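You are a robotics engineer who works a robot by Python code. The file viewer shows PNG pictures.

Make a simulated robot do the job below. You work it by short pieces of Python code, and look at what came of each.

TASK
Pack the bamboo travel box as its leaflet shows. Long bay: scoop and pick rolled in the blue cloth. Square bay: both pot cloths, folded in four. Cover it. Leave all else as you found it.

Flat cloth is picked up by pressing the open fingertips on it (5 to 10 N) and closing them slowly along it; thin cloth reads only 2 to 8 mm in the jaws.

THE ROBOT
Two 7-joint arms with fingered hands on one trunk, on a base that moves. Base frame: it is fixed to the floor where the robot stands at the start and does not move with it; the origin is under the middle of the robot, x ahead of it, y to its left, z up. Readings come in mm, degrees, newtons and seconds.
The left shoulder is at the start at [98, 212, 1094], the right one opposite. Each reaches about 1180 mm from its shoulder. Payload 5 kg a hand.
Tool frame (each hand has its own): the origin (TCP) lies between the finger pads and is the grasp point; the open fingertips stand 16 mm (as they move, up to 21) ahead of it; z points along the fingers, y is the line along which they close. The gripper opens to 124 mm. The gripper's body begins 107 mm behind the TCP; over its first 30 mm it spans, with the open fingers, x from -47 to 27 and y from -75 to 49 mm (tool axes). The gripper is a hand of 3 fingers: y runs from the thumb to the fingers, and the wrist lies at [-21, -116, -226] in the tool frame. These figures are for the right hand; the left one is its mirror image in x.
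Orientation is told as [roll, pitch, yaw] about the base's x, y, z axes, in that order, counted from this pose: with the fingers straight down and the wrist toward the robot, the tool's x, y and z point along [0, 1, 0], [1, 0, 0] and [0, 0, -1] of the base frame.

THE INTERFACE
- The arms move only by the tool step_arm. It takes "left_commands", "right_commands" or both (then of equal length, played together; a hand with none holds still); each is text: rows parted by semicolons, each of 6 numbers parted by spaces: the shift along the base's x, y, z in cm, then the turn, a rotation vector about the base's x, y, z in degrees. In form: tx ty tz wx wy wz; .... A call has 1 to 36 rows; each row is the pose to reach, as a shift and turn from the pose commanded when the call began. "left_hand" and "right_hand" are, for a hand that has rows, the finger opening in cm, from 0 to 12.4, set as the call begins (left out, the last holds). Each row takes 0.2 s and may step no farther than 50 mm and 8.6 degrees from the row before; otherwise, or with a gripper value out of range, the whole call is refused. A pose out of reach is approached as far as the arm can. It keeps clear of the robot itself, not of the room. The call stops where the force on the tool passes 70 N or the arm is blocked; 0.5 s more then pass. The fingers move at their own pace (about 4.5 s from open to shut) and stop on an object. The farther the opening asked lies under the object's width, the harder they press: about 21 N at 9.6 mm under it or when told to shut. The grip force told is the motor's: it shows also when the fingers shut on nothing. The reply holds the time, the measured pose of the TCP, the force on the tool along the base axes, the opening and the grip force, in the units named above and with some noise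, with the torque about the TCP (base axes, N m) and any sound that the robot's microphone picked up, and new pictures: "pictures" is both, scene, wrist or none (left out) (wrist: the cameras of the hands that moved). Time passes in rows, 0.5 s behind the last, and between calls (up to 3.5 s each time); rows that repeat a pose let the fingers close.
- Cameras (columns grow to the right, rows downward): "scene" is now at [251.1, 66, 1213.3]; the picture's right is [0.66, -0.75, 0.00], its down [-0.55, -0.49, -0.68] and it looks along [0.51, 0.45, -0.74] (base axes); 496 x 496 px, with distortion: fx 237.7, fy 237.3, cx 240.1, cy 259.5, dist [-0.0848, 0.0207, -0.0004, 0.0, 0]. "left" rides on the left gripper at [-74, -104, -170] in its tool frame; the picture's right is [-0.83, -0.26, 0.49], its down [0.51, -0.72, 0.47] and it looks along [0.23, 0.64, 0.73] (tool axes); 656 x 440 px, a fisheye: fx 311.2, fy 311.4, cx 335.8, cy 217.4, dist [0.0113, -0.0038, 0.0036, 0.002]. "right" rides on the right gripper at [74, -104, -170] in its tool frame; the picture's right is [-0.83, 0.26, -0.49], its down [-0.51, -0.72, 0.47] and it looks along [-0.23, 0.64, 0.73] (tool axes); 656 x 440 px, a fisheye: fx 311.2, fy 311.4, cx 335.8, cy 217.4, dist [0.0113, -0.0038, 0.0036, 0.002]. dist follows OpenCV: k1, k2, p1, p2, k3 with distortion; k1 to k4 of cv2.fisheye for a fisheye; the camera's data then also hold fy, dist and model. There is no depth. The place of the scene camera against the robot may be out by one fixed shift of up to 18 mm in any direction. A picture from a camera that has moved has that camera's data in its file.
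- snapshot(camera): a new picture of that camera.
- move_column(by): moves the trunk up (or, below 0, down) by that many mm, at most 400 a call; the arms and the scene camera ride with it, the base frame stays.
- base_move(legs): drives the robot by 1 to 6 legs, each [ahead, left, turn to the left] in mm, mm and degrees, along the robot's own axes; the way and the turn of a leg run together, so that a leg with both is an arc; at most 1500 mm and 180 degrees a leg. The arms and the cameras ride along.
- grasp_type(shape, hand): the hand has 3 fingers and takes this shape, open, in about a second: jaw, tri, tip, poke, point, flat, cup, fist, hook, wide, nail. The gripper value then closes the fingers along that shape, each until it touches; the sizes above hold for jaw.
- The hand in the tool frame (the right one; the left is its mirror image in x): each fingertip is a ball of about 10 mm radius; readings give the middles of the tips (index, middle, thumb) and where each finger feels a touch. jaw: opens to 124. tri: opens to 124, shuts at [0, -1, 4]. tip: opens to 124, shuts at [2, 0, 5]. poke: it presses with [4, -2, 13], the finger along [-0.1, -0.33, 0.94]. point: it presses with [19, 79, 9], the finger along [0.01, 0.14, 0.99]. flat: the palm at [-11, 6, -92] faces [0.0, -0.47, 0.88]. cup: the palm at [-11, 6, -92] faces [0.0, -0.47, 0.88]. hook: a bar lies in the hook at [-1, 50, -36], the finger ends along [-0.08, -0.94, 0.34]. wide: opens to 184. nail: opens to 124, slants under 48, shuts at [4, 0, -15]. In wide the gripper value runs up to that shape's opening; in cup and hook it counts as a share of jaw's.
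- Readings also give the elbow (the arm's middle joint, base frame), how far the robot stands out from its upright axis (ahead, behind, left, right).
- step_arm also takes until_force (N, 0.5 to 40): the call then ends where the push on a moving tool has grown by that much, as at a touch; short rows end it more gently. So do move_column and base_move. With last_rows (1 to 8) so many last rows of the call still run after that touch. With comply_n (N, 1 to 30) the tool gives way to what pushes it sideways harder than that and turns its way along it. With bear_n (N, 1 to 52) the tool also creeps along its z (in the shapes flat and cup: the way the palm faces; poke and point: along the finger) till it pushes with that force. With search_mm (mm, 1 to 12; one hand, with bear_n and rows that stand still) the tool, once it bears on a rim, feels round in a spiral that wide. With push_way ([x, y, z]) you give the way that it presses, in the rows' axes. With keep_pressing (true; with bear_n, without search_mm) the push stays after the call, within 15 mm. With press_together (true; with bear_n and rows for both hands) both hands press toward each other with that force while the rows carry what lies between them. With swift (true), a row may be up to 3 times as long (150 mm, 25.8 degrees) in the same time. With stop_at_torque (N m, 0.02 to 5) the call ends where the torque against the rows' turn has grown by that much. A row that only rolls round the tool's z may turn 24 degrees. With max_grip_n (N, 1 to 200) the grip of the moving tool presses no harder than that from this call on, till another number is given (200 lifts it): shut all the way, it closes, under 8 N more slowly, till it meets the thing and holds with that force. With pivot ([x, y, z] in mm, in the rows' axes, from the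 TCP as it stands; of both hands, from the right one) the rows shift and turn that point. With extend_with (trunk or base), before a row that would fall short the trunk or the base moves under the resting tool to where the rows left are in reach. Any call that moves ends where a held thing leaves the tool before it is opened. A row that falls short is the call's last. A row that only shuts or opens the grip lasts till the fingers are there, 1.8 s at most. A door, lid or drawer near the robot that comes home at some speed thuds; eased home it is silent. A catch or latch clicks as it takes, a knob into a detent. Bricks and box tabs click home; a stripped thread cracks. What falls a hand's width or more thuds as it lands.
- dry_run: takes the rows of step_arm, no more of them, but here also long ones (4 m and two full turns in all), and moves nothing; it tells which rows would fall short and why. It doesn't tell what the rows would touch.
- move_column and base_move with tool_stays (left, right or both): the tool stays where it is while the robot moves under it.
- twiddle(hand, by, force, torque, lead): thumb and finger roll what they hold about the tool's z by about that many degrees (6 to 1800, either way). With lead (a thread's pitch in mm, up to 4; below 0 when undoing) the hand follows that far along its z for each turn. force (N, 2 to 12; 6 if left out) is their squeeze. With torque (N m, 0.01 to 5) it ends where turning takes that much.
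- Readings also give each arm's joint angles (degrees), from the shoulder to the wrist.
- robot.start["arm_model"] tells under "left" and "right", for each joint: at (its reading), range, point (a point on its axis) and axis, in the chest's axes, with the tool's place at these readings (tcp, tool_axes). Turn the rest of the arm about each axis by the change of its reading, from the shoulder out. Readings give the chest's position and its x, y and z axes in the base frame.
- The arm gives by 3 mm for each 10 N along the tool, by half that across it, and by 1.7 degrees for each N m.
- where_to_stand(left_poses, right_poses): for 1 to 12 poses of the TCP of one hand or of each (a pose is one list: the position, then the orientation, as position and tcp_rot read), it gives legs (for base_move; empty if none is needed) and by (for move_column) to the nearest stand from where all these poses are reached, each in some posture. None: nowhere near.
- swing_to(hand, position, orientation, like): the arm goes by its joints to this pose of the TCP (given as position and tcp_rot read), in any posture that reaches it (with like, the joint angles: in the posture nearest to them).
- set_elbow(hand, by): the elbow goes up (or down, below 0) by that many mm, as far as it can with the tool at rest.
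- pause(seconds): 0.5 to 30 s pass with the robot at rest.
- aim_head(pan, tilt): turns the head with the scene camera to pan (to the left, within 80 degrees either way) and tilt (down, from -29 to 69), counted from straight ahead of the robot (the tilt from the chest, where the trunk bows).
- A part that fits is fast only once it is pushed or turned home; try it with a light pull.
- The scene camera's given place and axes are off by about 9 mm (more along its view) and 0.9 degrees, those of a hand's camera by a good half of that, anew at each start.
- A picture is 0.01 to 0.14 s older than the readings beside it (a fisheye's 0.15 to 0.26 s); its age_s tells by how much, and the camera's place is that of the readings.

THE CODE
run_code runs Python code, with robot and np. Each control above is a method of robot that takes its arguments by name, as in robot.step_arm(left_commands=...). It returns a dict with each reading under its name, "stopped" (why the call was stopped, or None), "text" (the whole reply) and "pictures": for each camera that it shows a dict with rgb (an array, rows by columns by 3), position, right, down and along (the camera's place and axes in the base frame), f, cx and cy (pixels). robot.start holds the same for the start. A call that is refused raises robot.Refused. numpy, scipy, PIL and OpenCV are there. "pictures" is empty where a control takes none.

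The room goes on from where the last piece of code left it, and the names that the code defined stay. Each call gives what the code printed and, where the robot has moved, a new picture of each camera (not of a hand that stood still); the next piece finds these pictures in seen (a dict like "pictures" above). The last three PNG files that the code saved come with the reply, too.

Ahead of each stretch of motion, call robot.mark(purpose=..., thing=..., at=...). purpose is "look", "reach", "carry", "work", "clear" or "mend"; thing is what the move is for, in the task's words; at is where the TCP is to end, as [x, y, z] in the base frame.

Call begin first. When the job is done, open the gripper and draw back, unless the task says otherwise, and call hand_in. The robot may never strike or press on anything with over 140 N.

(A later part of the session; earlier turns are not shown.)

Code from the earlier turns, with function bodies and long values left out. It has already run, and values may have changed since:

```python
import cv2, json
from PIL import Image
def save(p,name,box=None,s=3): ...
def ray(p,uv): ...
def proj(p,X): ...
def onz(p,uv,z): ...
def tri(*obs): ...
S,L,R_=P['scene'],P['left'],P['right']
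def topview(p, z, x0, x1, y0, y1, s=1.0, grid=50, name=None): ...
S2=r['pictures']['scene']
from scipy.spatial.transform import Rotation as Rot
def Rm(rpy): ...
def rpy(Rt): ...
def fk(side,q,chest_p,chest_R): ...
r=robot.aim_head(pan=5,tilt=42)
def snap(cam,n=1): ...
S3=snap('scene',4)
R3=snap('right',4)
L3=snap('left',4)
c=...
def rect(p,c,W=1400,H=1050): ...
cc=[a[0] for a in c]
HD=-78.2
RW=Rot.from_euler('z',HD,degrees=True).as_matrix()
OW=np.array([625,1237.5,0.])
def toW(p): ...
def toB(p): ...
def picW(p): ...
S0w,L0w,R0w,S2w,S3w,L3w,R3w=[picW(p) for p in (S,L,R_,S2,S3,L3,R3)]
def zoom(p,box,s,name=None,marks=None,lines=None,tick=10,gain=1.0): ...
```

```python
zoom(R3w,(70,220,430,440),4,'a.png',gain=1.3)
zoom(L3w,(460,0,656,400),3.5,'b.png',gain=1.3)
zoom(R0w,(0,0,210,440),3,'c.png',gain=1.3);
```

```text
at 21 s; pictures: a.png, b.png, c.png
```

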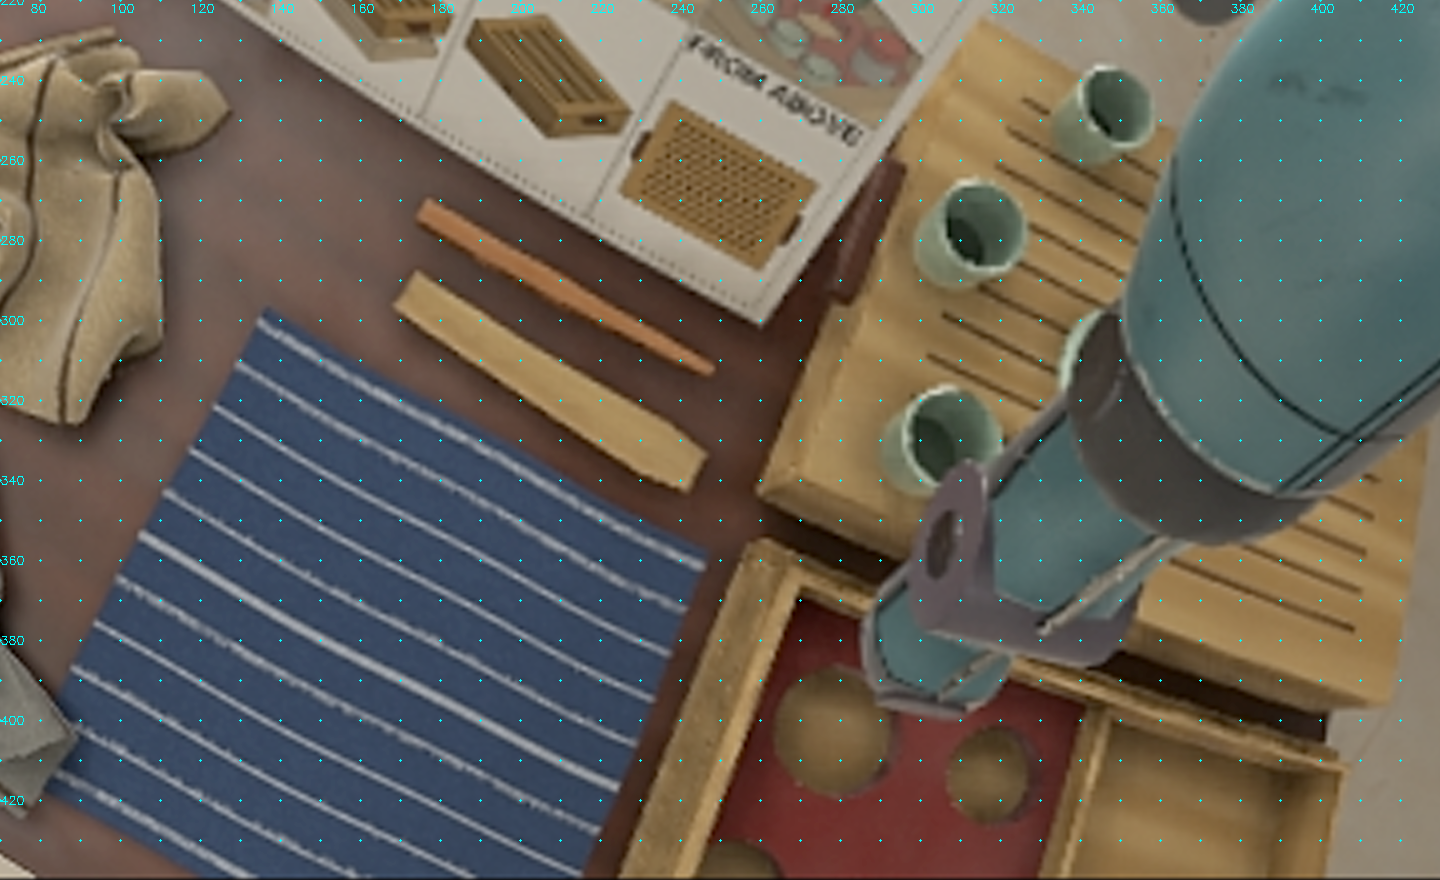

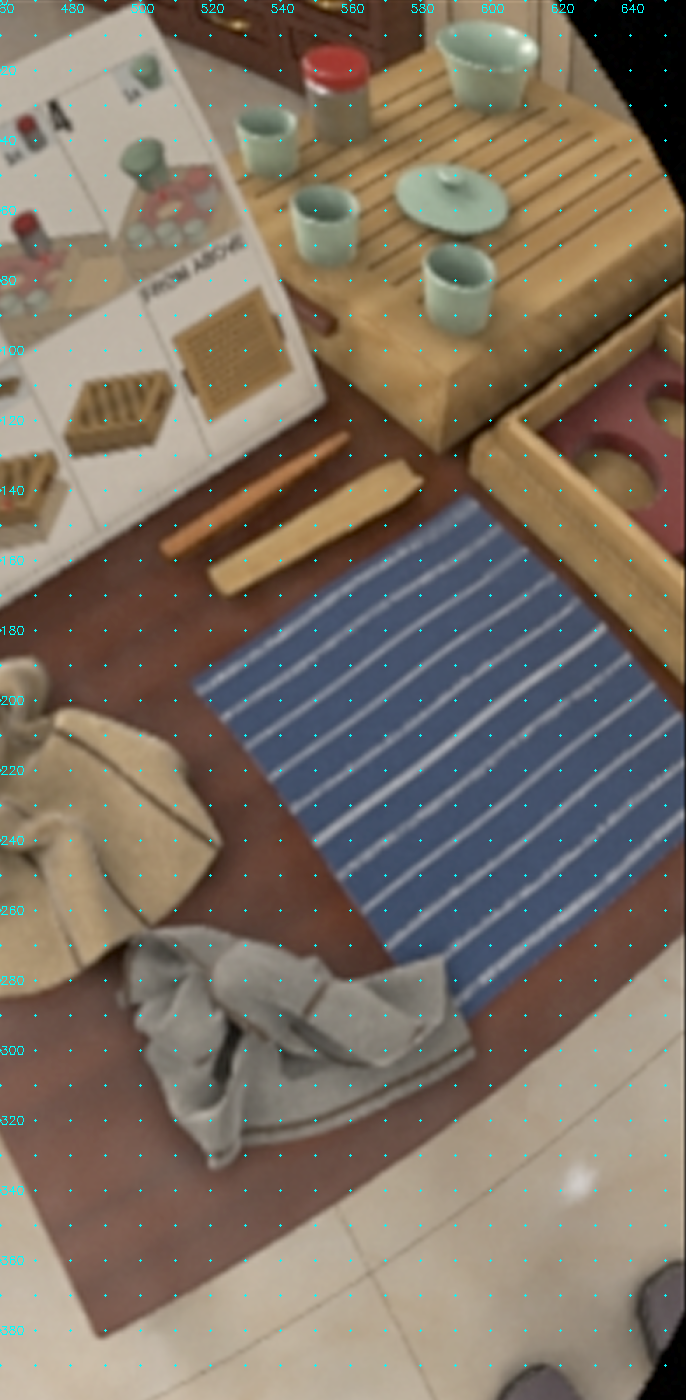

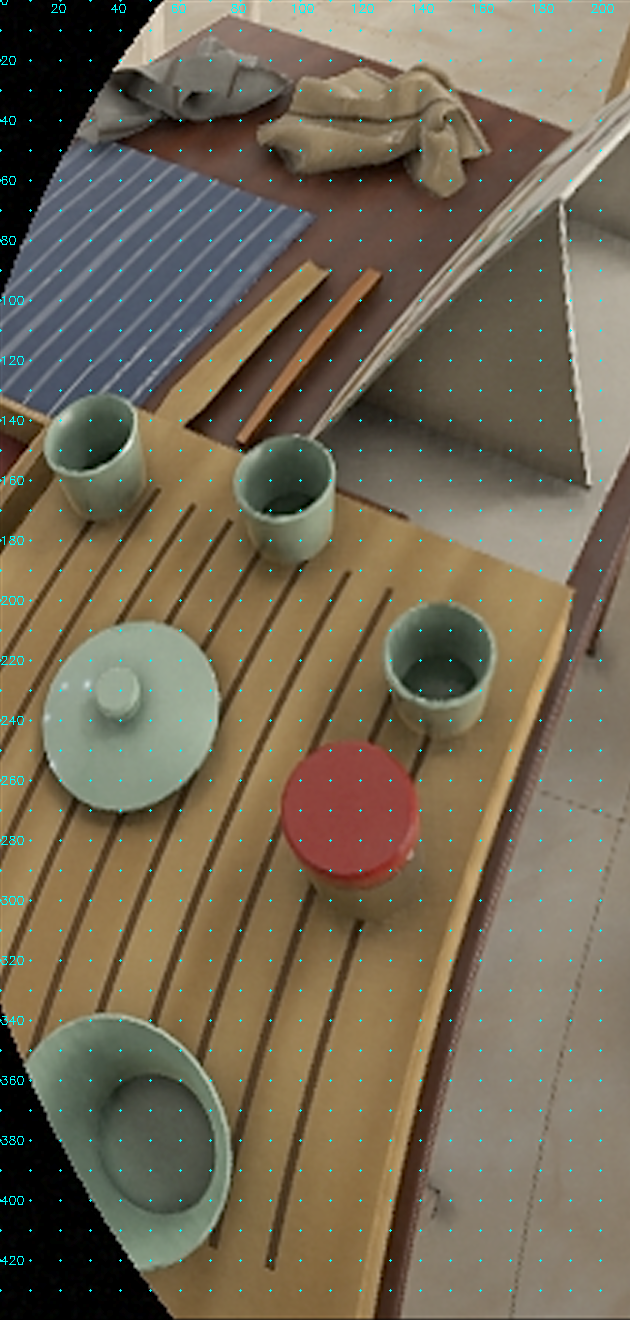

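```python
from scipy.optimize import least_squares
def Z(x0,y0,s,d): return {k:(x0+v[0]/s,y0+v[1]/s) for k,v in d.items()}
OBS={}
OBS['S3']=(S3w,'scene',1,{**Z(240,200,6,dict(c1=(200,350),c2=(157,218),c3=(236,118),cad=(381,95),knob=(373,277),gai=(633,175),tNR=(836,490),tFL=(103,138),s0=(743,436),s1=(731,404),s2=(718,372),s3=(705,343),bFL=(122,538),bFR=(846,577),bNR=(1094,1128),bNL=(120,1098),hB=(246,690),hC=(430,689),h1=(203,863),h2=(347,871),h3=(490,878),TNR=(1112,1278),dj=(600,948))),**dict(TNL=(47.6,383.9),blFL=(171.9,295.3),blFR=(251,301.6),pL=(190.5,275.3),pR=(241,278.2),lfR=(245.9,271.6))})
OBS['S0']=(S0w,'scene',0,Z(60,140,5,dict(c1=(921,148),c2=(1118,182),c3=(1294,283),cad=(1245,328),knob=(973,304),gai=(994,528),tNR=(478,555),tFL=(1386,300),s0=(606,527),s1=(652,547),s2=(698,566),s3=(748,587),s9=(1084,727),s8=(1022,702),bNL=(513,106),bFL=(838,190),bFR=(432,552),bNR=(66,378),hB=(707,250),hC=(624,320),h1=(611,196),h2=(550,240),h3=(485,285),TNR=(45,463),dj=(388,270),blFL=(1018,102),pL=(1097,136))))
OBS['L0']=(L0w,'left',0,Z(290,60,3.5,dict(c1=(316,361),c2=(468,187),c3=(706,96),cad=(845,131),knob=(622,367),gai=(1083,435),tNR=(806,1068),s0=(827,888),s1=(879,838),s2=(928,787),s3=(975,739),bFL=(215,501),bFR=(714,1122),hB=(196,684),hC=(298,813),blFL=(60,314),pL=(174,250))))
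OBS['R3']=(R3w,'right',1,Z(70,220,4,dict(c1=(951,433),c2=(985,228),c3=(1116,108),s0=(1353,630),s1=(1360,590),s2=(1366,552),s3=(1373,516),tNR=(1392,706),bFL=(792,557),bFR=(1350,765),hB=(840,733),hC=(995,776),blFL=(267,307),blFR=(710,556),pL=(423,208),pR=(712,370),lfR=(761,325))))
OBS['L3']=(L3w,'left',1,Z(460,0,3.5,dict(c1=(459,262),c2=(325,204),c3=(267,123),cad=(336,62),knob=(450,173),gai=(487,46),bFL=(508,421),blFL=(191,683),blFR=(474,492),pL=(164,550),pR=(348,436),lfR=(326,399),TNL=(100,1338))))
OBS['R0']=(R0w,'right',0,Z(0,0,3,dict(c1=(91,434),c2=(285,476),c3=(441,654),cad=(349,809),knob=(118,692),tFL=(575,591),s9=(270,1268),s8=(213,1247),blFL=(316,214),pL=(375,272),pR=(242,442),TNL=(228,14))))
def adj(p,e):
    q=dict(p); Rc=np.stack([p['right'],p['down'],p['along']],1)
    u,_,vt=np.linalg.svd(Rc); Rc=u@vt
    q['position']=p['position']+Rc@e[:3]
    Rn=Rc@Rot.from_rotvec(np.radians(e[3:6])).as_matrix()
    q['right'],q['down'],q['along']=Rn.T
    return q
def shiftp(p,t,yaw=0,c=np.zeros(3)):
    q=dict(p); Rz=Rot.from_euler('z',yaw,degrees=True).as_matrix()
    q['position']=Rz@(p['position']-c)+c+t
    for k in ('right','down','along'): q[k]=Rz@p[k]
    return q
def runBA(OBS,extra=None):
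    names=sorted({k for o in OBS.values() for k in o[3]}); names=[n for n in names if sum(n in o[3] for o in OBS.values())>=2]
    X0=np.array([tri(*[(o[0],o[3][n]) for o in OBS.values() if n in o[3]])[0] for n in names])
    cams=['scene','left','right']; keys=list(OBS)
    def unpack(x):
        E={c:x[6*i:6*i+6] for i,c in enumerate(cams)}; sh=x[18:21]; bs=x[21:24]
        pp={k:x[24+6*i:30+6*i] for i,k in enumerate(keys)}; X=x[24+6*len(keys):].reshape(-1,3)
        return E,sh,bs,pp,X
    def cam(k,E,sh,bs,pp):
        p,c,st,_=OBS[k]; q=adj(p,E[c]+pp[k])
        if c=='scene': q=shiftp(q,sh if st==1 else Rot.from_euler('z',78.2,degrees=True).apply(sh))
        if st==0: q=shiftp(q,np.r_[bs[:2],0],bs[2],np.array([700,0,0.]))
        return q
    def res(x):
        E,sh,bs,pp,X=unpack(x); out=[]
        for k in keys:
            q=cam(k,E,sh,bs,pp); ids=[i for i,n in enumerate(names) if n in OBS[k][3]]
            out.append(((proj(q,X[ids])-np.array([OBS[k][3][names[i]] for i in ids]))/0.5).ravel())
            out.append(pp[k]/(np.array([.7,.7,.7,.05,.05,.05]) if OBS[k][1]=='scene' else np.array([1.5,1.5,1.5,.15,.15,.15])))
        out+= [E['scene']/[5,5,7,.5,.5,.5],E['left']/[3,3,4,.3,.3,.3],E['right']/[3,3,4,.3,.3,.3],sh/7,bs/[4,4,.3]]
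        if extra: out.append(extra(dict(zip(names,X))))
        return np.concatenate(out)
    x=least_squares(res,np.r_[np.zeros(24+6*len(keys)),X0.ravel()],loss='soft_l1').x
    E,sh,bs,pp,X=unpack(x)
    C={k:cam(k,E,sh,bs,pp) for k in keys}; PT=dict(zip(names,X))
    for k in keys:
        e=[np.linalg.norm(proj(C[k],PT[n])-OBS[k][3][n]) for n in names if n in OBS[k][3]]; print(k,'rms %.2f max %.2f'%(np.sqrt(np.mean(np.square(e))),max(e)),pp[k].round(2))
    return E,sh,bs,C,PT
def lev(P):
    o=[]
    for g in (['c1','c2','c3'],['s0','s1','s2','s3','s8','s9','tNR','tFL'],['bFL','bFR','bNL','bNR'],['hB','hC','h1','h2','h3'],['TNL','TNR','blFL','blFR']):
        z=np.array([P[n][2] for n in g if n in P]); o+=list((z-z.mean())/1.0)
    return np.array(o)
np.set_printoptions(precision=2)
E,SH,BS,C,PT=runBA(OBS,lev)
print(E,SH,BS)
np.set_printoptions(precision=1)
for n,v in PT.items(): print(n,v)
```

```text
S3 rms 0.42 max 1.52 [ 0.31  0.43  0.12 -0.03  0.01  0.01]
S0 rms 0.48 max 1.37 [-0.22 -0.55 -0.06  0.03 -0.01 -0.  ]
L0 rms 0.62 max 1.99 [ 0.4  -0.69 -1.   -0.03  0.09  0.02]
R3 rms 0.69 max 2.18 [-0.07 -0.54 -0.68  0.11 -0.02  0.02]
L3 rms 0.56 max 1.34 [-0.29  0.55  0.9   0.01 -0.07  0.  ]
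R0 rms 0.23 max 0.41 [ 0.77  0.84  0.98 -0.03  0.07 -0.03]
{'scene': array([ 6.33, -4.08, 17.43, -0.17,  0.65,  0.24]), 'left': array([ 0.4 , -0.42, -0.45, -0.11,  0.05,  0.09]), 'right': array([ 4.35,  0.96,  1.51,  0.44,  0.21, -0.02])} [-10.99   5.34  -2.36] [ 5.5   1.8  -0.02]
TNL [405.9 486.5 780.5]
TNR [ 413.3 -400.4  780. ]
bFL [706.9 -20.7 832.3]
bFR [ 710.3 -376.3  831.7]
bNL [441.9 -22.5 832.2]
bNR [ 447.3 -379.2  833.3]
blFL [704.8 257.2 781.8]
blFR [703.7   5.9 781.1]
c1 [781.1 -53.3 893.7]
c2 [888.3 -32.5 894. ]
c3 [997.2 -82.4 893.2]
cad [ 994.  -165.9  917.1]
dj [ 513.4 -212.7  825.6]
gai [ 947.2 -308.9  899.7]
h1 [551.6 -57.1 806.1]
h2 [ 551.9 -118.6  806. ]
h3 [ 552.1 -179.   806.3]
hB [643.5 -80.2 805.5]
hC [ 649.3 -167.6  805.6]
knob [ 865.7 -151.5  879.7]
lfR [829.8  29.9 784.1]
pL [790.1 214.2 791.5]
pR [792.9  44.6 787. ]
s0 [ 785.5 -341.4  851.7]
s1 [ 809.6 -341.4  851.7]
s2 [ 833.6 -341.1  852. ]
s3 [ 857.5 -341.3  851.9]
s8 [ 977.9 -340.1  851.5]
s9 [1002.2 -339.5  851.5]
tFL [1036.1   -1.6  851.3]
tNR [ 745.6 -380.6  851.5]
at 21 s; pictures: none, as the robot has not moved
```

```python
from scipy.spatial.transform import Slerp
ST={'r':r}
def cal(p,c):
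    q=adj(picW(p),E[c])
    if c=='scene': q=shiftp(q,SH)
    return q
def snapc(c,n=2): return cal(snap(c,n),c)
def pose(h):
    r=ST['r']; return toW(r[h+'_position']), RW.T@Rm(r[h+'_tcp_rot'])
def wp(w):
    if len(w)==2: return np.array(w[0],float),np.array(w[1])
    return np.array(w[:3],float),Rm(list(w[3:6]))
def show(r,hs=('left','right')):
    ST['r']=r
    for h in hs:
        p,Rt=pose(h)
        print(h[0].upper(),'p',p,'rpy',rpy(Rt),'F',np.array(r[h+'_wrist_force'])@RW,'T',np.round(np.array(r[h+'_ft_torque'])@RW*100),'w',r[h+'_gripper_width'],'g',r[h+'_gripper_force'],'elb',toW(r[h+'_elbow']).round(0))
    std=('time_s','left_','right_','trunk travel','robot x','stands out','chest ','head pan')
    ex=[l for l in r['text'].split('\n') if not l.startswith(std) or 'touch' in l]
    print('t',r['time_s'],'stopped:',r['stopped'],ex)
def dense(h,W,blend,K=40):
    W=[pose(h)]+[wp(w) for w in W]; n=len(W)-1
    Pp=np.array([w[0] for w in W]); sl=Slerp(np.arange(n+1),Rot.from_matrix([w[1] for w in W]))
    u=np.linspace(0,n,n*K+1)
    X=np.stack([np.interp(u,np.arange(n+1),Pp[:,i]) for i in range(3)],1)
    for j in range(1,n):
        l0=np.linalg.norm(Pp[j]-Pp[j-1]); l1=np.linalg.norm(Pp[j+1]-Pp[j])
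        if blend<=0 or l0<1 or l1<1: continue
        k0=int(K*min(0.5,blend/l0)); k1=int(K*min(0.5,blend/l1))
        if k0<1 or k1<1: continue
        A=X[j*K-k0].copy();B=X[j*K+k1].copy()
        t=np.r_[np.linspace(0,.5,k0+1),np.linspace(.5,1,k1+1)[1:]][:,None]
        X[j*K-k0:j*K+k1+1]=(1-t)**2*A+2*t*(1-t)*Pp[j]+t**2*B
    return X,sl(u)
def plan(L=None,R=None,v=40,w=7,blend=40,n=None,ease=2,hold=0):
    D={h:dense(h,W,blend) for h,W in (('left',L),('right',R)) if W}
    same=len({len(d[0]) for d in D.values()})==1
    cost={}
    for h,(X,Q) in D.items():
        nseg=(len(X)-1)//40
        vv=np.repeat(v,40) if np.ndim(v) else v
        cost[h]=np.maximum(np.linalg.norm(np.diff(X,axis=0),axis=1)/vv,np.degrees((Q[1:]*Q[:-1].inv()).magnitude())/w)+1e-6
    if same:
        m=np.max(list(cost.values()),0); cost={h:m for h in cost}
    T=max(c.sum() for c in cost.values())
    N=n or int(np.ceil(T+ease))
    k=np.arange(N)+0.5
    sp=np.minimum(1,np.minimum(k,N-k)/max(ease,1e-3)); s=np.cumsum(sp)/sp.sum()
    out={}
    for h,(X,Q) in D.items():
        cs=np.r_[0,np.cumsum(cost[h])]; cs/=cs[-1]
        ii=np.interp(s,cs,np.arange(len(X)))
        Xs=np.stack([np.interp(ii,np.arange(len(X)),X[:,i]) for i in range(3)],1)
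        Qs=Slerp(np.arange(len(X)),Q)(ii)
        p0,Ra=pose(h)
        rows=np.c_[(Xs-p0)@RW.T/10,np.degrees((Qs*Rot.from_matrix(Ra).inv()).as_rotvec())@RW.T]
        rows=np.vstack([rows]+[rows[-1:]]*hold)
        out[h+'_commands']='; '.join(' '.join('%.3f'%a for a in row) for row in rows)
    return out
def go(L=None,R=None,lh=None,rh=None,v=40,w=7,blend=40,n=None,ease=2,hold=0,dry=False,**kw):
    a=plan(L,R,v,w,blend,n,ease,hold)
    if dry:
        t=robot.dry_run(**a)['text']; print('DRY',[len(x.split(';')) for x in a.values()],t); return
    if lh is not None: a['left_hand']=lh/10
    if rh is not None: a['right_hand']=rh/10
    r=robot.step_arm(**a,**kw); show(r,[h for h in ('left','right') if h+'_commands' in a]); return r
def grip(lh=None,rh=None,n=1,**kw):
    a={}
    for h,x in (('left',lh),('right',rh)):
        if x is not None: a[h+'_commands']='; '.join(['0 0 0 0 0 0']*n); a[h+'_hand']=x/10
    r=robot.step_arm(**a,**kw); show(r,[h for h in ('left','right') if h+'_commands' in a]); return r
def mark(purpose,thing,at): robot.mark(purpose=purpose,thing=thing,at=[float(x) for x in toB(at[:3]).round(1)])
show(r)
yaw=-22
def cupTCP(c,z,yaw,off=4): 
    return np.r_[np.array(c[:2])+off*Rm([0,0,yaw])[:2,0],z,0,0,yaw]
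tgt=cupTCP(PT['c1'],950,yaw)
go(R=[tgt],dry=True)
mark('reach','cup',cupTCP(PT['c1'],890,yaw))
go(R=[tgt],rh=70)
R4=snapc('right',3)
def circ(c,rad,z=None,n=48):
    t=np.linspace(0,2*np.pi,n+1); return np.c_[c[0]+rad*np.cos(t),c[1]+rad*np.sin(t),np.full(n+1,c[2] if z is None else z)]
def tips(h):
    p,Rt=pose(h); return p+np.array(ST['r'][h+'_fingertips'])@Rt.T
print(ST['r']['right_fingertips'])
zoom(R4,(0,0,656,440),2.2,'a.png',marks=tips('right'),lines=[circ(PT[c],22) for c in ('c1','c2','c3')],tick=20,gain=1.2);
```

```text
L p [ 497.9  532.6 1201.2] rpy [-0.1 -0.2  0.2] F [ 0.2 -0.2  0.2] T [4. 4. 1.] w 123.6 g 0.1 elb [ 106.  669. 1099.]
R p [ 689.1   66.5 1239.1] rpy [-0.2  0.1  0.2] F [ 0.1 -0.1  0. ] T [2. 1. 1.] w 123.8 g 0.1 elb [ 537. -328. 1229.]
t 21.2 stopped: None []
DRY [11] every row is in reach
right fingertips at the last pose, as now bent (base frame): [[733.0, 390.0, 946.0], [708.0, 393.0, 945.0], [749.0, 532.0, 948.0]]
R p [783.  -49.9 950. ] rpy [  0.   -0.1 -22. ] F [-0.  -0.2  0.2] T [4. 1. 4.] w 69.6 g 0.0 elb [ 490. -431. 1153.]
t 23.8 stopped: None ["right joints allow a turn about the tool's z of: [90.0, -240.0]"]
[[7.5, 44.1, 5.4], [-15.6, 45.3, 5.2], [-0.1, -44.5, 3.3]]
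at 24 s; pictures: scene, right, a.png
```

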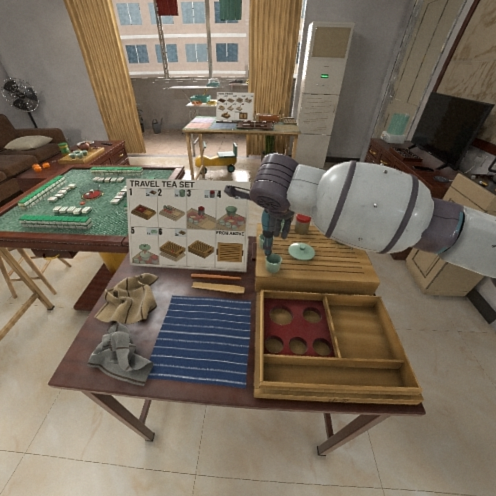

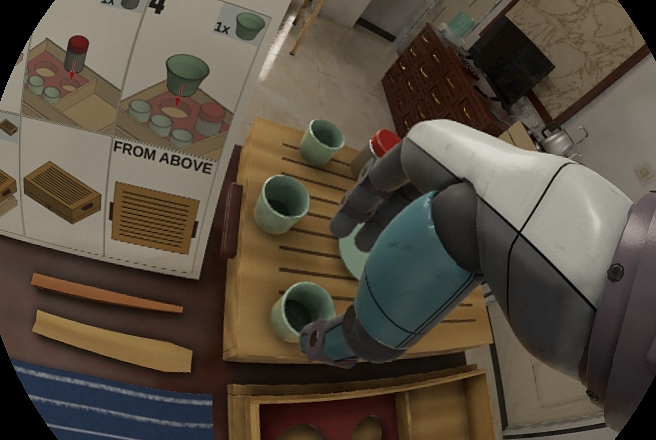

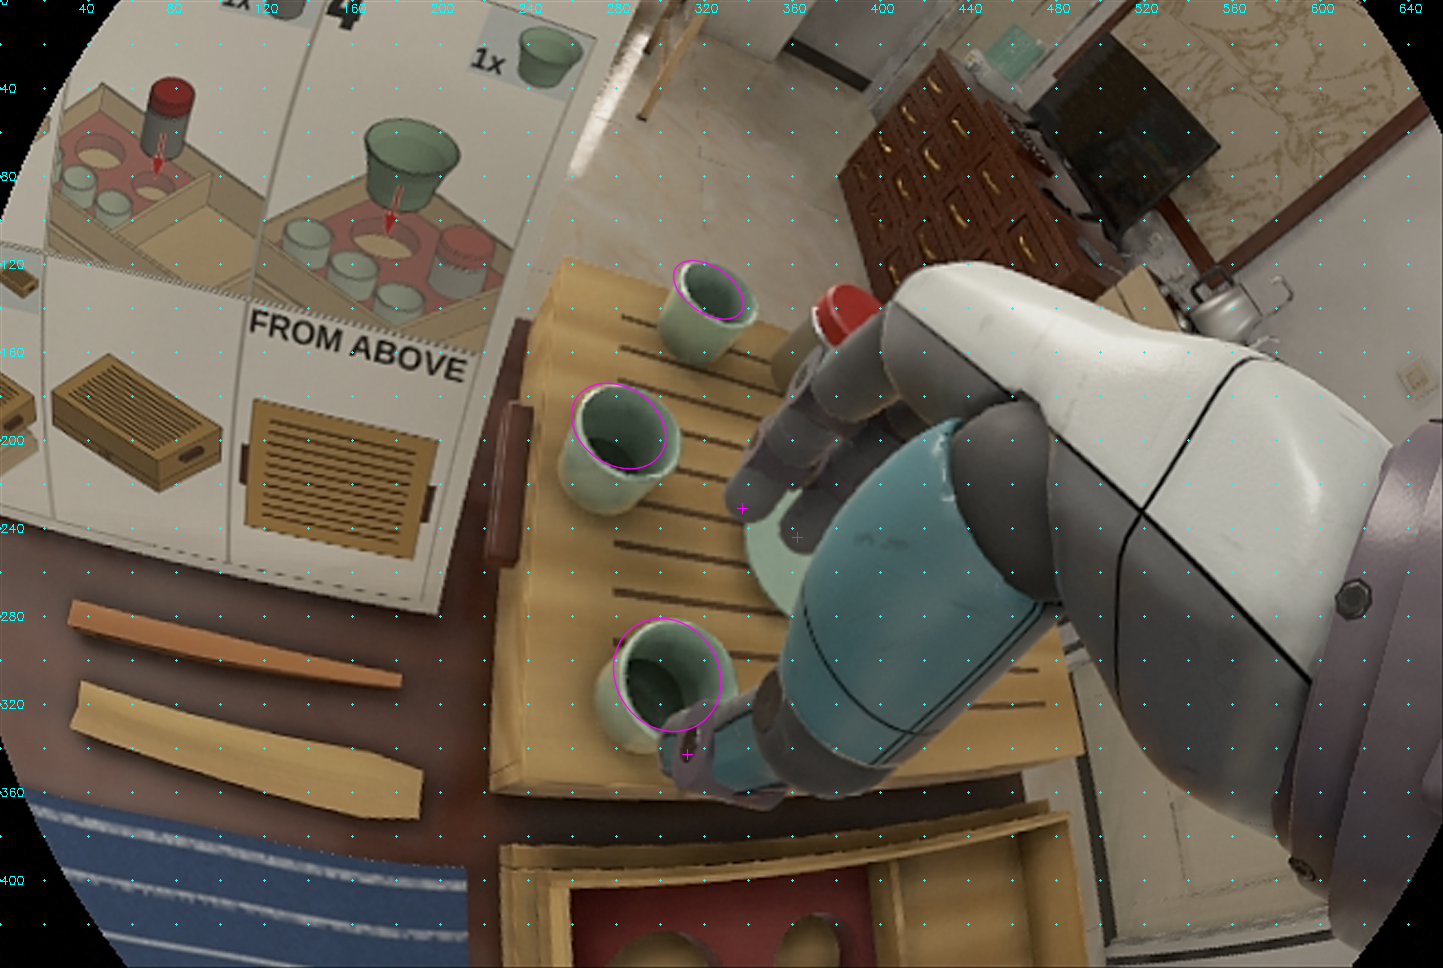

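```python
zoom(R4,(200,100,400,400),4,'a.png',gain=1.3)
zoom(R4,(20,10,270,160),5,'b.png',gain=1.3,tick=0)
zoom(R4,(0,250,520,440),2.8,'c.png',gain=1.3);
```

```text
at 24 s; pictures: a.png, b.png, c.png
```

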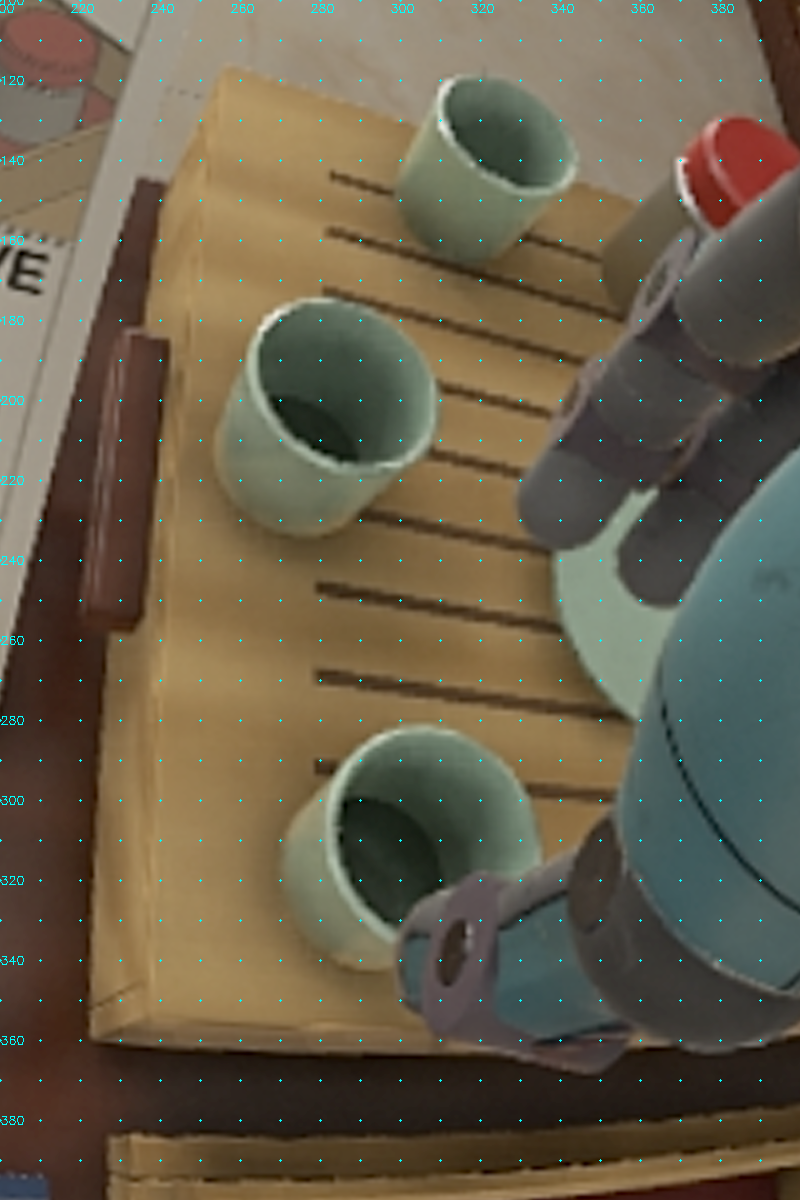

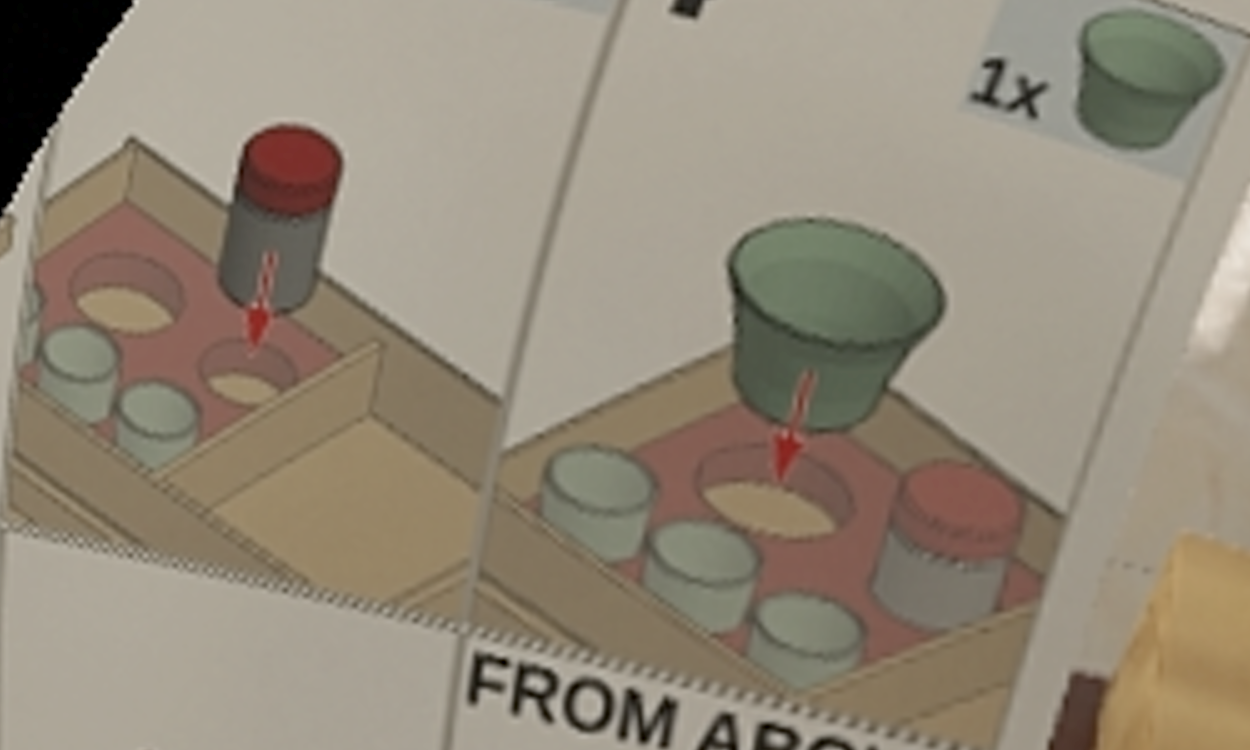

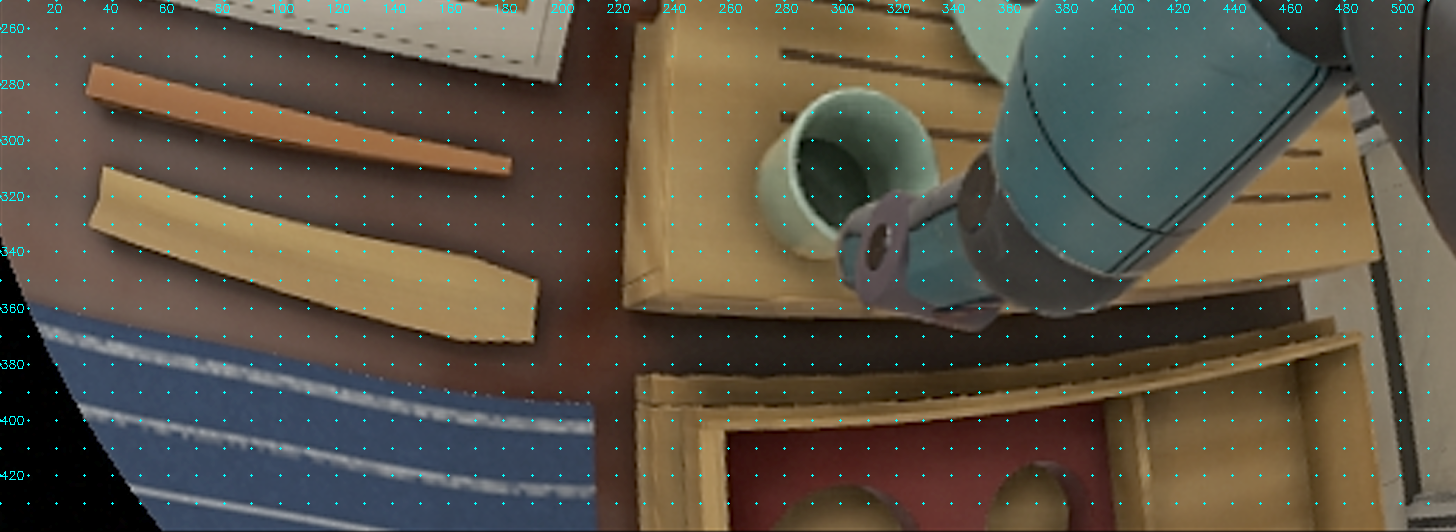

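```python
def fitc(p,pts,z,box=(0,0),s=1):
    uv=np.array(pts,float)/s+box; X=onz(p,uv,z)[:,:2]
    A=np.c_[2*X,np.ones(len(X))]; so=np.linalg.lstsq(A,(X**2).sum(1),rcond=None)[0]
    rad=np.sqrt(so[2]+so[0]**2+so[1]**2); e=np.linalg.norm(X-so[:2],axis=1)-rad
    return np.r_[so[:2],z],round(rad,1),round(np.abs(e).max(),1)
rims=dict(c1=[(327,850),(335,790),(365,745),(425,724),(485,745),(525,795),(541,850),(345,900)],c2=[(247,358),(268,312),(325,296),(390,315),(430,365),(437,410),(415,458),(365,477),(305,460),(262,415)],c3=[(436,105),(450,80),(490,75),(545,100),(577,150),(570,185),(530,198),(480,180),(445,143)])
o={}
for k,v in rims.items():
    f=fitc(R4,v,894,(200,100),4); print(k,f); o[k]=tuple(proj(R4,f[0]))
R4raw=picW(snap('right',1))
o.update(Z(200,100,4,dict(tFL=(228,66)))); o.update(Z(0,250,2.8,dict(bFL=(697,405),bFR=(1362,335),blFR=(596,403),lfR=(558,82),pL=(88,78),pR=(513,166),s0=(1331,196),s1=(1320,153),tNR=(1380,260))))
OBS['R4']=(R4raw,'right',1,o)
np.set_printoptions(precision=2)
E,SH,BS,C,PT=runBA(OBS,lev)
print(E,SH,BS)
np.set_printoptions(precision=1)
for n,v in PT.items(): print(n,v,end='; ')
R4=cal(snap('right',1),'right')
print()
for k,v in rims.items(): print(k,fitc(R4,v,PT[k][2],(200,100),4))
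print(fitc(R4,[(281,875),(295,925),(335,960),(375,970)],PT['s0'][2]+2,(200,100),4),fitc(R4,[(214,450),(228,500),(265,528),(305,537)],PT['s0'][2]+2,(200,100),4))
print('tips',proj(R4,tips('right')))
print('holes',fitc(C['S3'],[(146,860),(203,812),(258,868),(205,915)],806,(240,200),6),fitc(C['S3'],[(291,865),(340,820),(402,875),(352,924)],806,(240,200),6),fitc(C['L0'],[(240,825),(305,752),(356,800),(295,874)],806,(290,60),3.5),fitc(C['L0'],[(135,700),(205,625),(257,670),(190,746)],806,(290,60),3.5))
```

```text
c1 (array([778.4, -58.1, 894. ]), np.float64(24.6), np.float64(0.7))
c2 (array([886.8, -37.6, 894. ]), np.float64(25.4), np.float64(1.3))
c3 (array([995.3, -88.9, 894. ]), np.float64(25.9), np.float64(1.5))
S3 rms 0.36 max 1.14 [ 0.33  0.43  0.11 -0.03  0.02  0.01]
S0 rms 0.46 max 1.37 [-0.23 -0.55 -0.04  0.03 -0.01 -0.01]
L0 rms 0.96 max 3.22 [ 0.13 -0.28 -0.99 -0.05  0.09  0.02]
R3 rms 0.67 max 1.43 [ 0.44  0.   -0.04  0.05  0.08  0.1 ]
L3 rms 0.87 max 2.33 [-0.07  0.62  0.69  0.02 -0.04  0.02]
R0 rms 0.28 max 0.46 [ 1.48  1.24  1.01 -0.01  0.1   0.02]
R4 rms 0.54 max 1.19 [-1.12 -0.65 -0.93  0.01 -0.16 -0.21]
{'scene': array([ 7.52, -4.56, 18.72, -0.17,  0.77,  0.3 ]), 'left': array([ 0.23,  1.31, -1.51, -0.09,  0.17,  0.16]), 'right': array([ 3.61,  1.64,  0.02,  0.3 ,  0.22, -0.09])} [-16.64   5.43  -2.2 ] [ 3.51  0.17 -0.07]
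TNL [403.3 486.4 777.4]; TNR [ 408.9 -404.   777.2]; bFL [705.8 -21.6 830.2]; bFR [ 706.3 -380.2  830.2]; bNL [438.3 -24.4 830.2]; bNR [ 443.  -382.5  831.4]; blFL [702.8 255.6 779.2]; blFR [703.5   3.8 777.6]; c1 [777.8 -56.3 891.9]; c2 [886.2 -35.1 892.3]; c3 [995.3 -85.9 891.8]; cad [ 991.8 -169.5  915.7]; dj [ 509.7 -215.5  823.6]; gai [ 944.6 -313.   898.2]; h1 [548.3 -59.4 804. ]; h2 [ 548.5 -121.1  803.9]; h3 [ 548.5 -181.8  804.2]; hB [640.3 -82.8 803.5]; hC [ 646.  -170.6  803.6]; knob [ 863.1 -154.9  878.2]; lfR [828.1  26.3 781.1]; pL [787.8 212.6 789.2]; pR [790.5  41.3 784.9]; s0 [ 782.1 -345.3  850. ]; s1 [ 806.5 -345.2  849.6]; s2 [ 830.6 -345.1  850.2]; s3 [ 854.5 -345.4  850.1]; s8 [ 975.3 -344.6  849.8]; s9 [ 999.7 -344.2  849.8]; tFL [1034.5   -4.9  849.5]; tNR [ 743.1 -383.8  849.3]; 
c1 (array([777.1, -58.2, 891.9]), np.float64(24.9), np.float64(0.7))
c2 (array([886.1, -37.3, 892.3]), np.float64(25.6), np.float64(1.2))
c3 (array([995.7, -89.2, 891.8]), np.float64(26.1), np.float64(1.5))
(array([776.3, -58.5, 852. ]), np.float64(21.2), np.float64(0.2)) (array([884.4, -36.9, 852. ]), np.float64(20.3), np.float64(0.3))
tips [[338.3 229.3]
 [363.  242.7]
 [313.4 340.5]]
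holes (array([547.6, -59.1, 806. ]), np.float64(23.9), np.float64(0.1)) (array([ 547.5, -120.6,  806. ]), np.float64(23.8), np.float64(0.3)) (array([ 646.7, -171.7,  806. ]), np.float64(27.4), np.float64(0.2)) (array([640.3, -84.1, 806. ]), np.float64(32.1), np.float64(0.8))
at 24 s; pictures: none, as the robot has not moved
```

```python
cups={'c1':np.array([777.2,-58.0,892]),'c2':np.array([886.0,-37.0,892]),'c3':np.array([995.5,-88.5,892])}
holes={'h1':np.array([548.2,-60.2,804]),'h2':np.array([548.3,-121.8,804]),'h3':np.array([548.5,-182.8,804])}
yaw=-24
t=cupTCP(cups['c1'],888.5,yaw)
go(R=[cupTCP(cups['c1'],915,yaw),t],v=25)
grip(rh=35,max_grip_n=9)
print(ST['r']['right_fingertips'])
R5=snapc('right',2)
zoom(R5,(180,140,460,400),4,'a.png',marks=tips('right'),lines=[circ(cups['c1'],24.7)],gain=1.3);
```

```text
R p [778.7 -53.7 888.9] rpy [  0.   -0.1 -23.8] F [-0.   0.4  0.2] T [-5.  0. -2.] w 69.8 g 0.0 elb [ 483. -431. 1124.]
t 25.2 stopped: None ["right joints allow a turn about the tool's z of: [90.0, -240.0]"]
R p [778.6 -53.7 888.7] rpy [ -0.   -0.1 -23.7] F [-0.  -0.2  0. ] T [ 5. -0.  4.] w 41.9 g 9.4 elb [ 483. -431. 1124.]
t 26.8 stopped: None ['right_touch: [[6.6, 22.4, 4.3], [-11.6, 22.3, 3.8], [0.3, -24.8, 3.0]]', "right joints allow a turn about the tool's z of: [90.0, -240.0]"]
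[[8.6, 29.0, 4.6], [-14.7, 28.8, 4.8], [-0.9, -32.6, 2.3]]
at 27 s; pictures: scene, right, a.png
```

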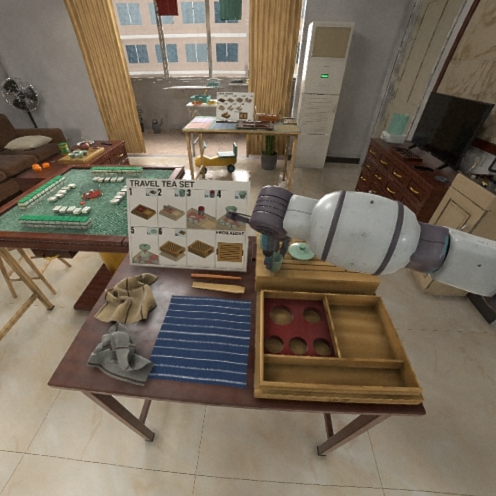

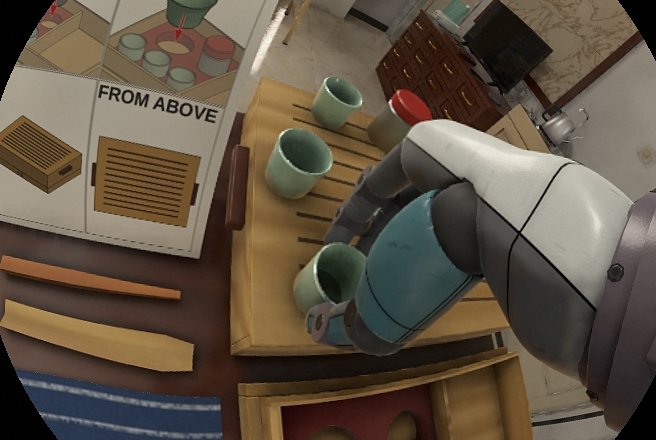

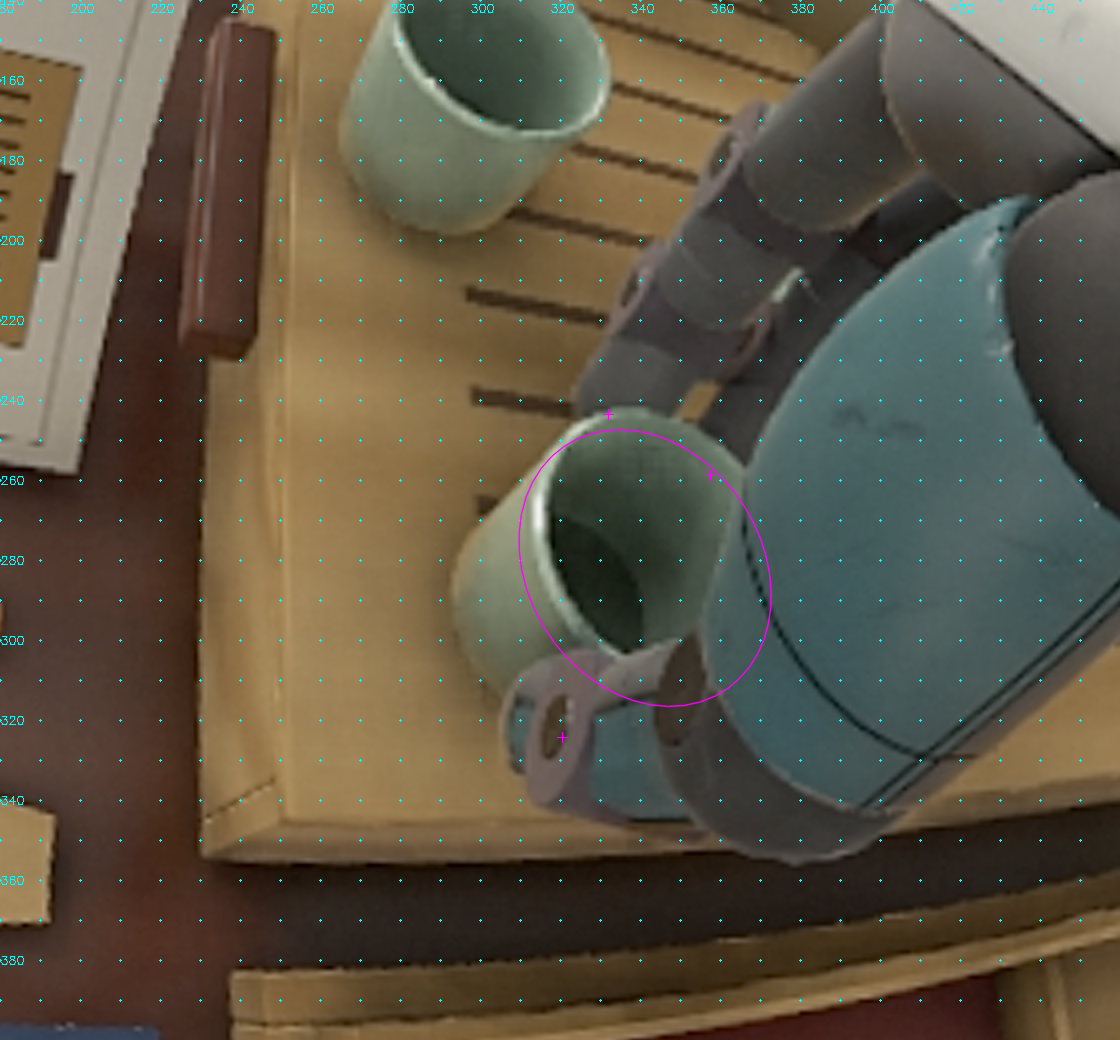

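```python
mark('carry','cup',cupTCP(holes['h1'],835,yaw,2.5))
p,_=pose('right')
go(R=[np.r_[p+[-5,0,28],0,0,yaw],cupTCP(holes['h1']+[10,0,0],905,yaw,2.5),cupTCP(holes['h1'],858,yaw,2.5)],v=32,blend=25)
R6=snapc('right',2)
p,Rt=pose('right'); cc=p+Rt@[-2.5,-0.5,-3.3]
zoom(R6,(180,140,480,420),4,'a.png',lines=[circ(cc,24.7),circ(cc-[0,0,42],20.5)]+[circ(h,24) for h in holes.values()]+[circ(PT['hB'],32),circ(PT['hC'],27.4)],gain=1.4);
```

```text
R p [548.9 -58.2 857.4] rpy [  0.    0.1 -24.3] F [ 0.   0.2 -0.1] T [-1.  3. -1.] w 39.8 g 9.5 elb [ 449. -473. 1099.]
t 29.4 stopped: None ['right_touch: [[6.4, 21.9, 4.7], [-12.1, 22.5, 4.4], [0.5, -23.6, 3.0]]', "right joints allow a turn about the tool's z of: [50.0, -290.0]"]
at 29 s; pictures: scene, right, a.png
```

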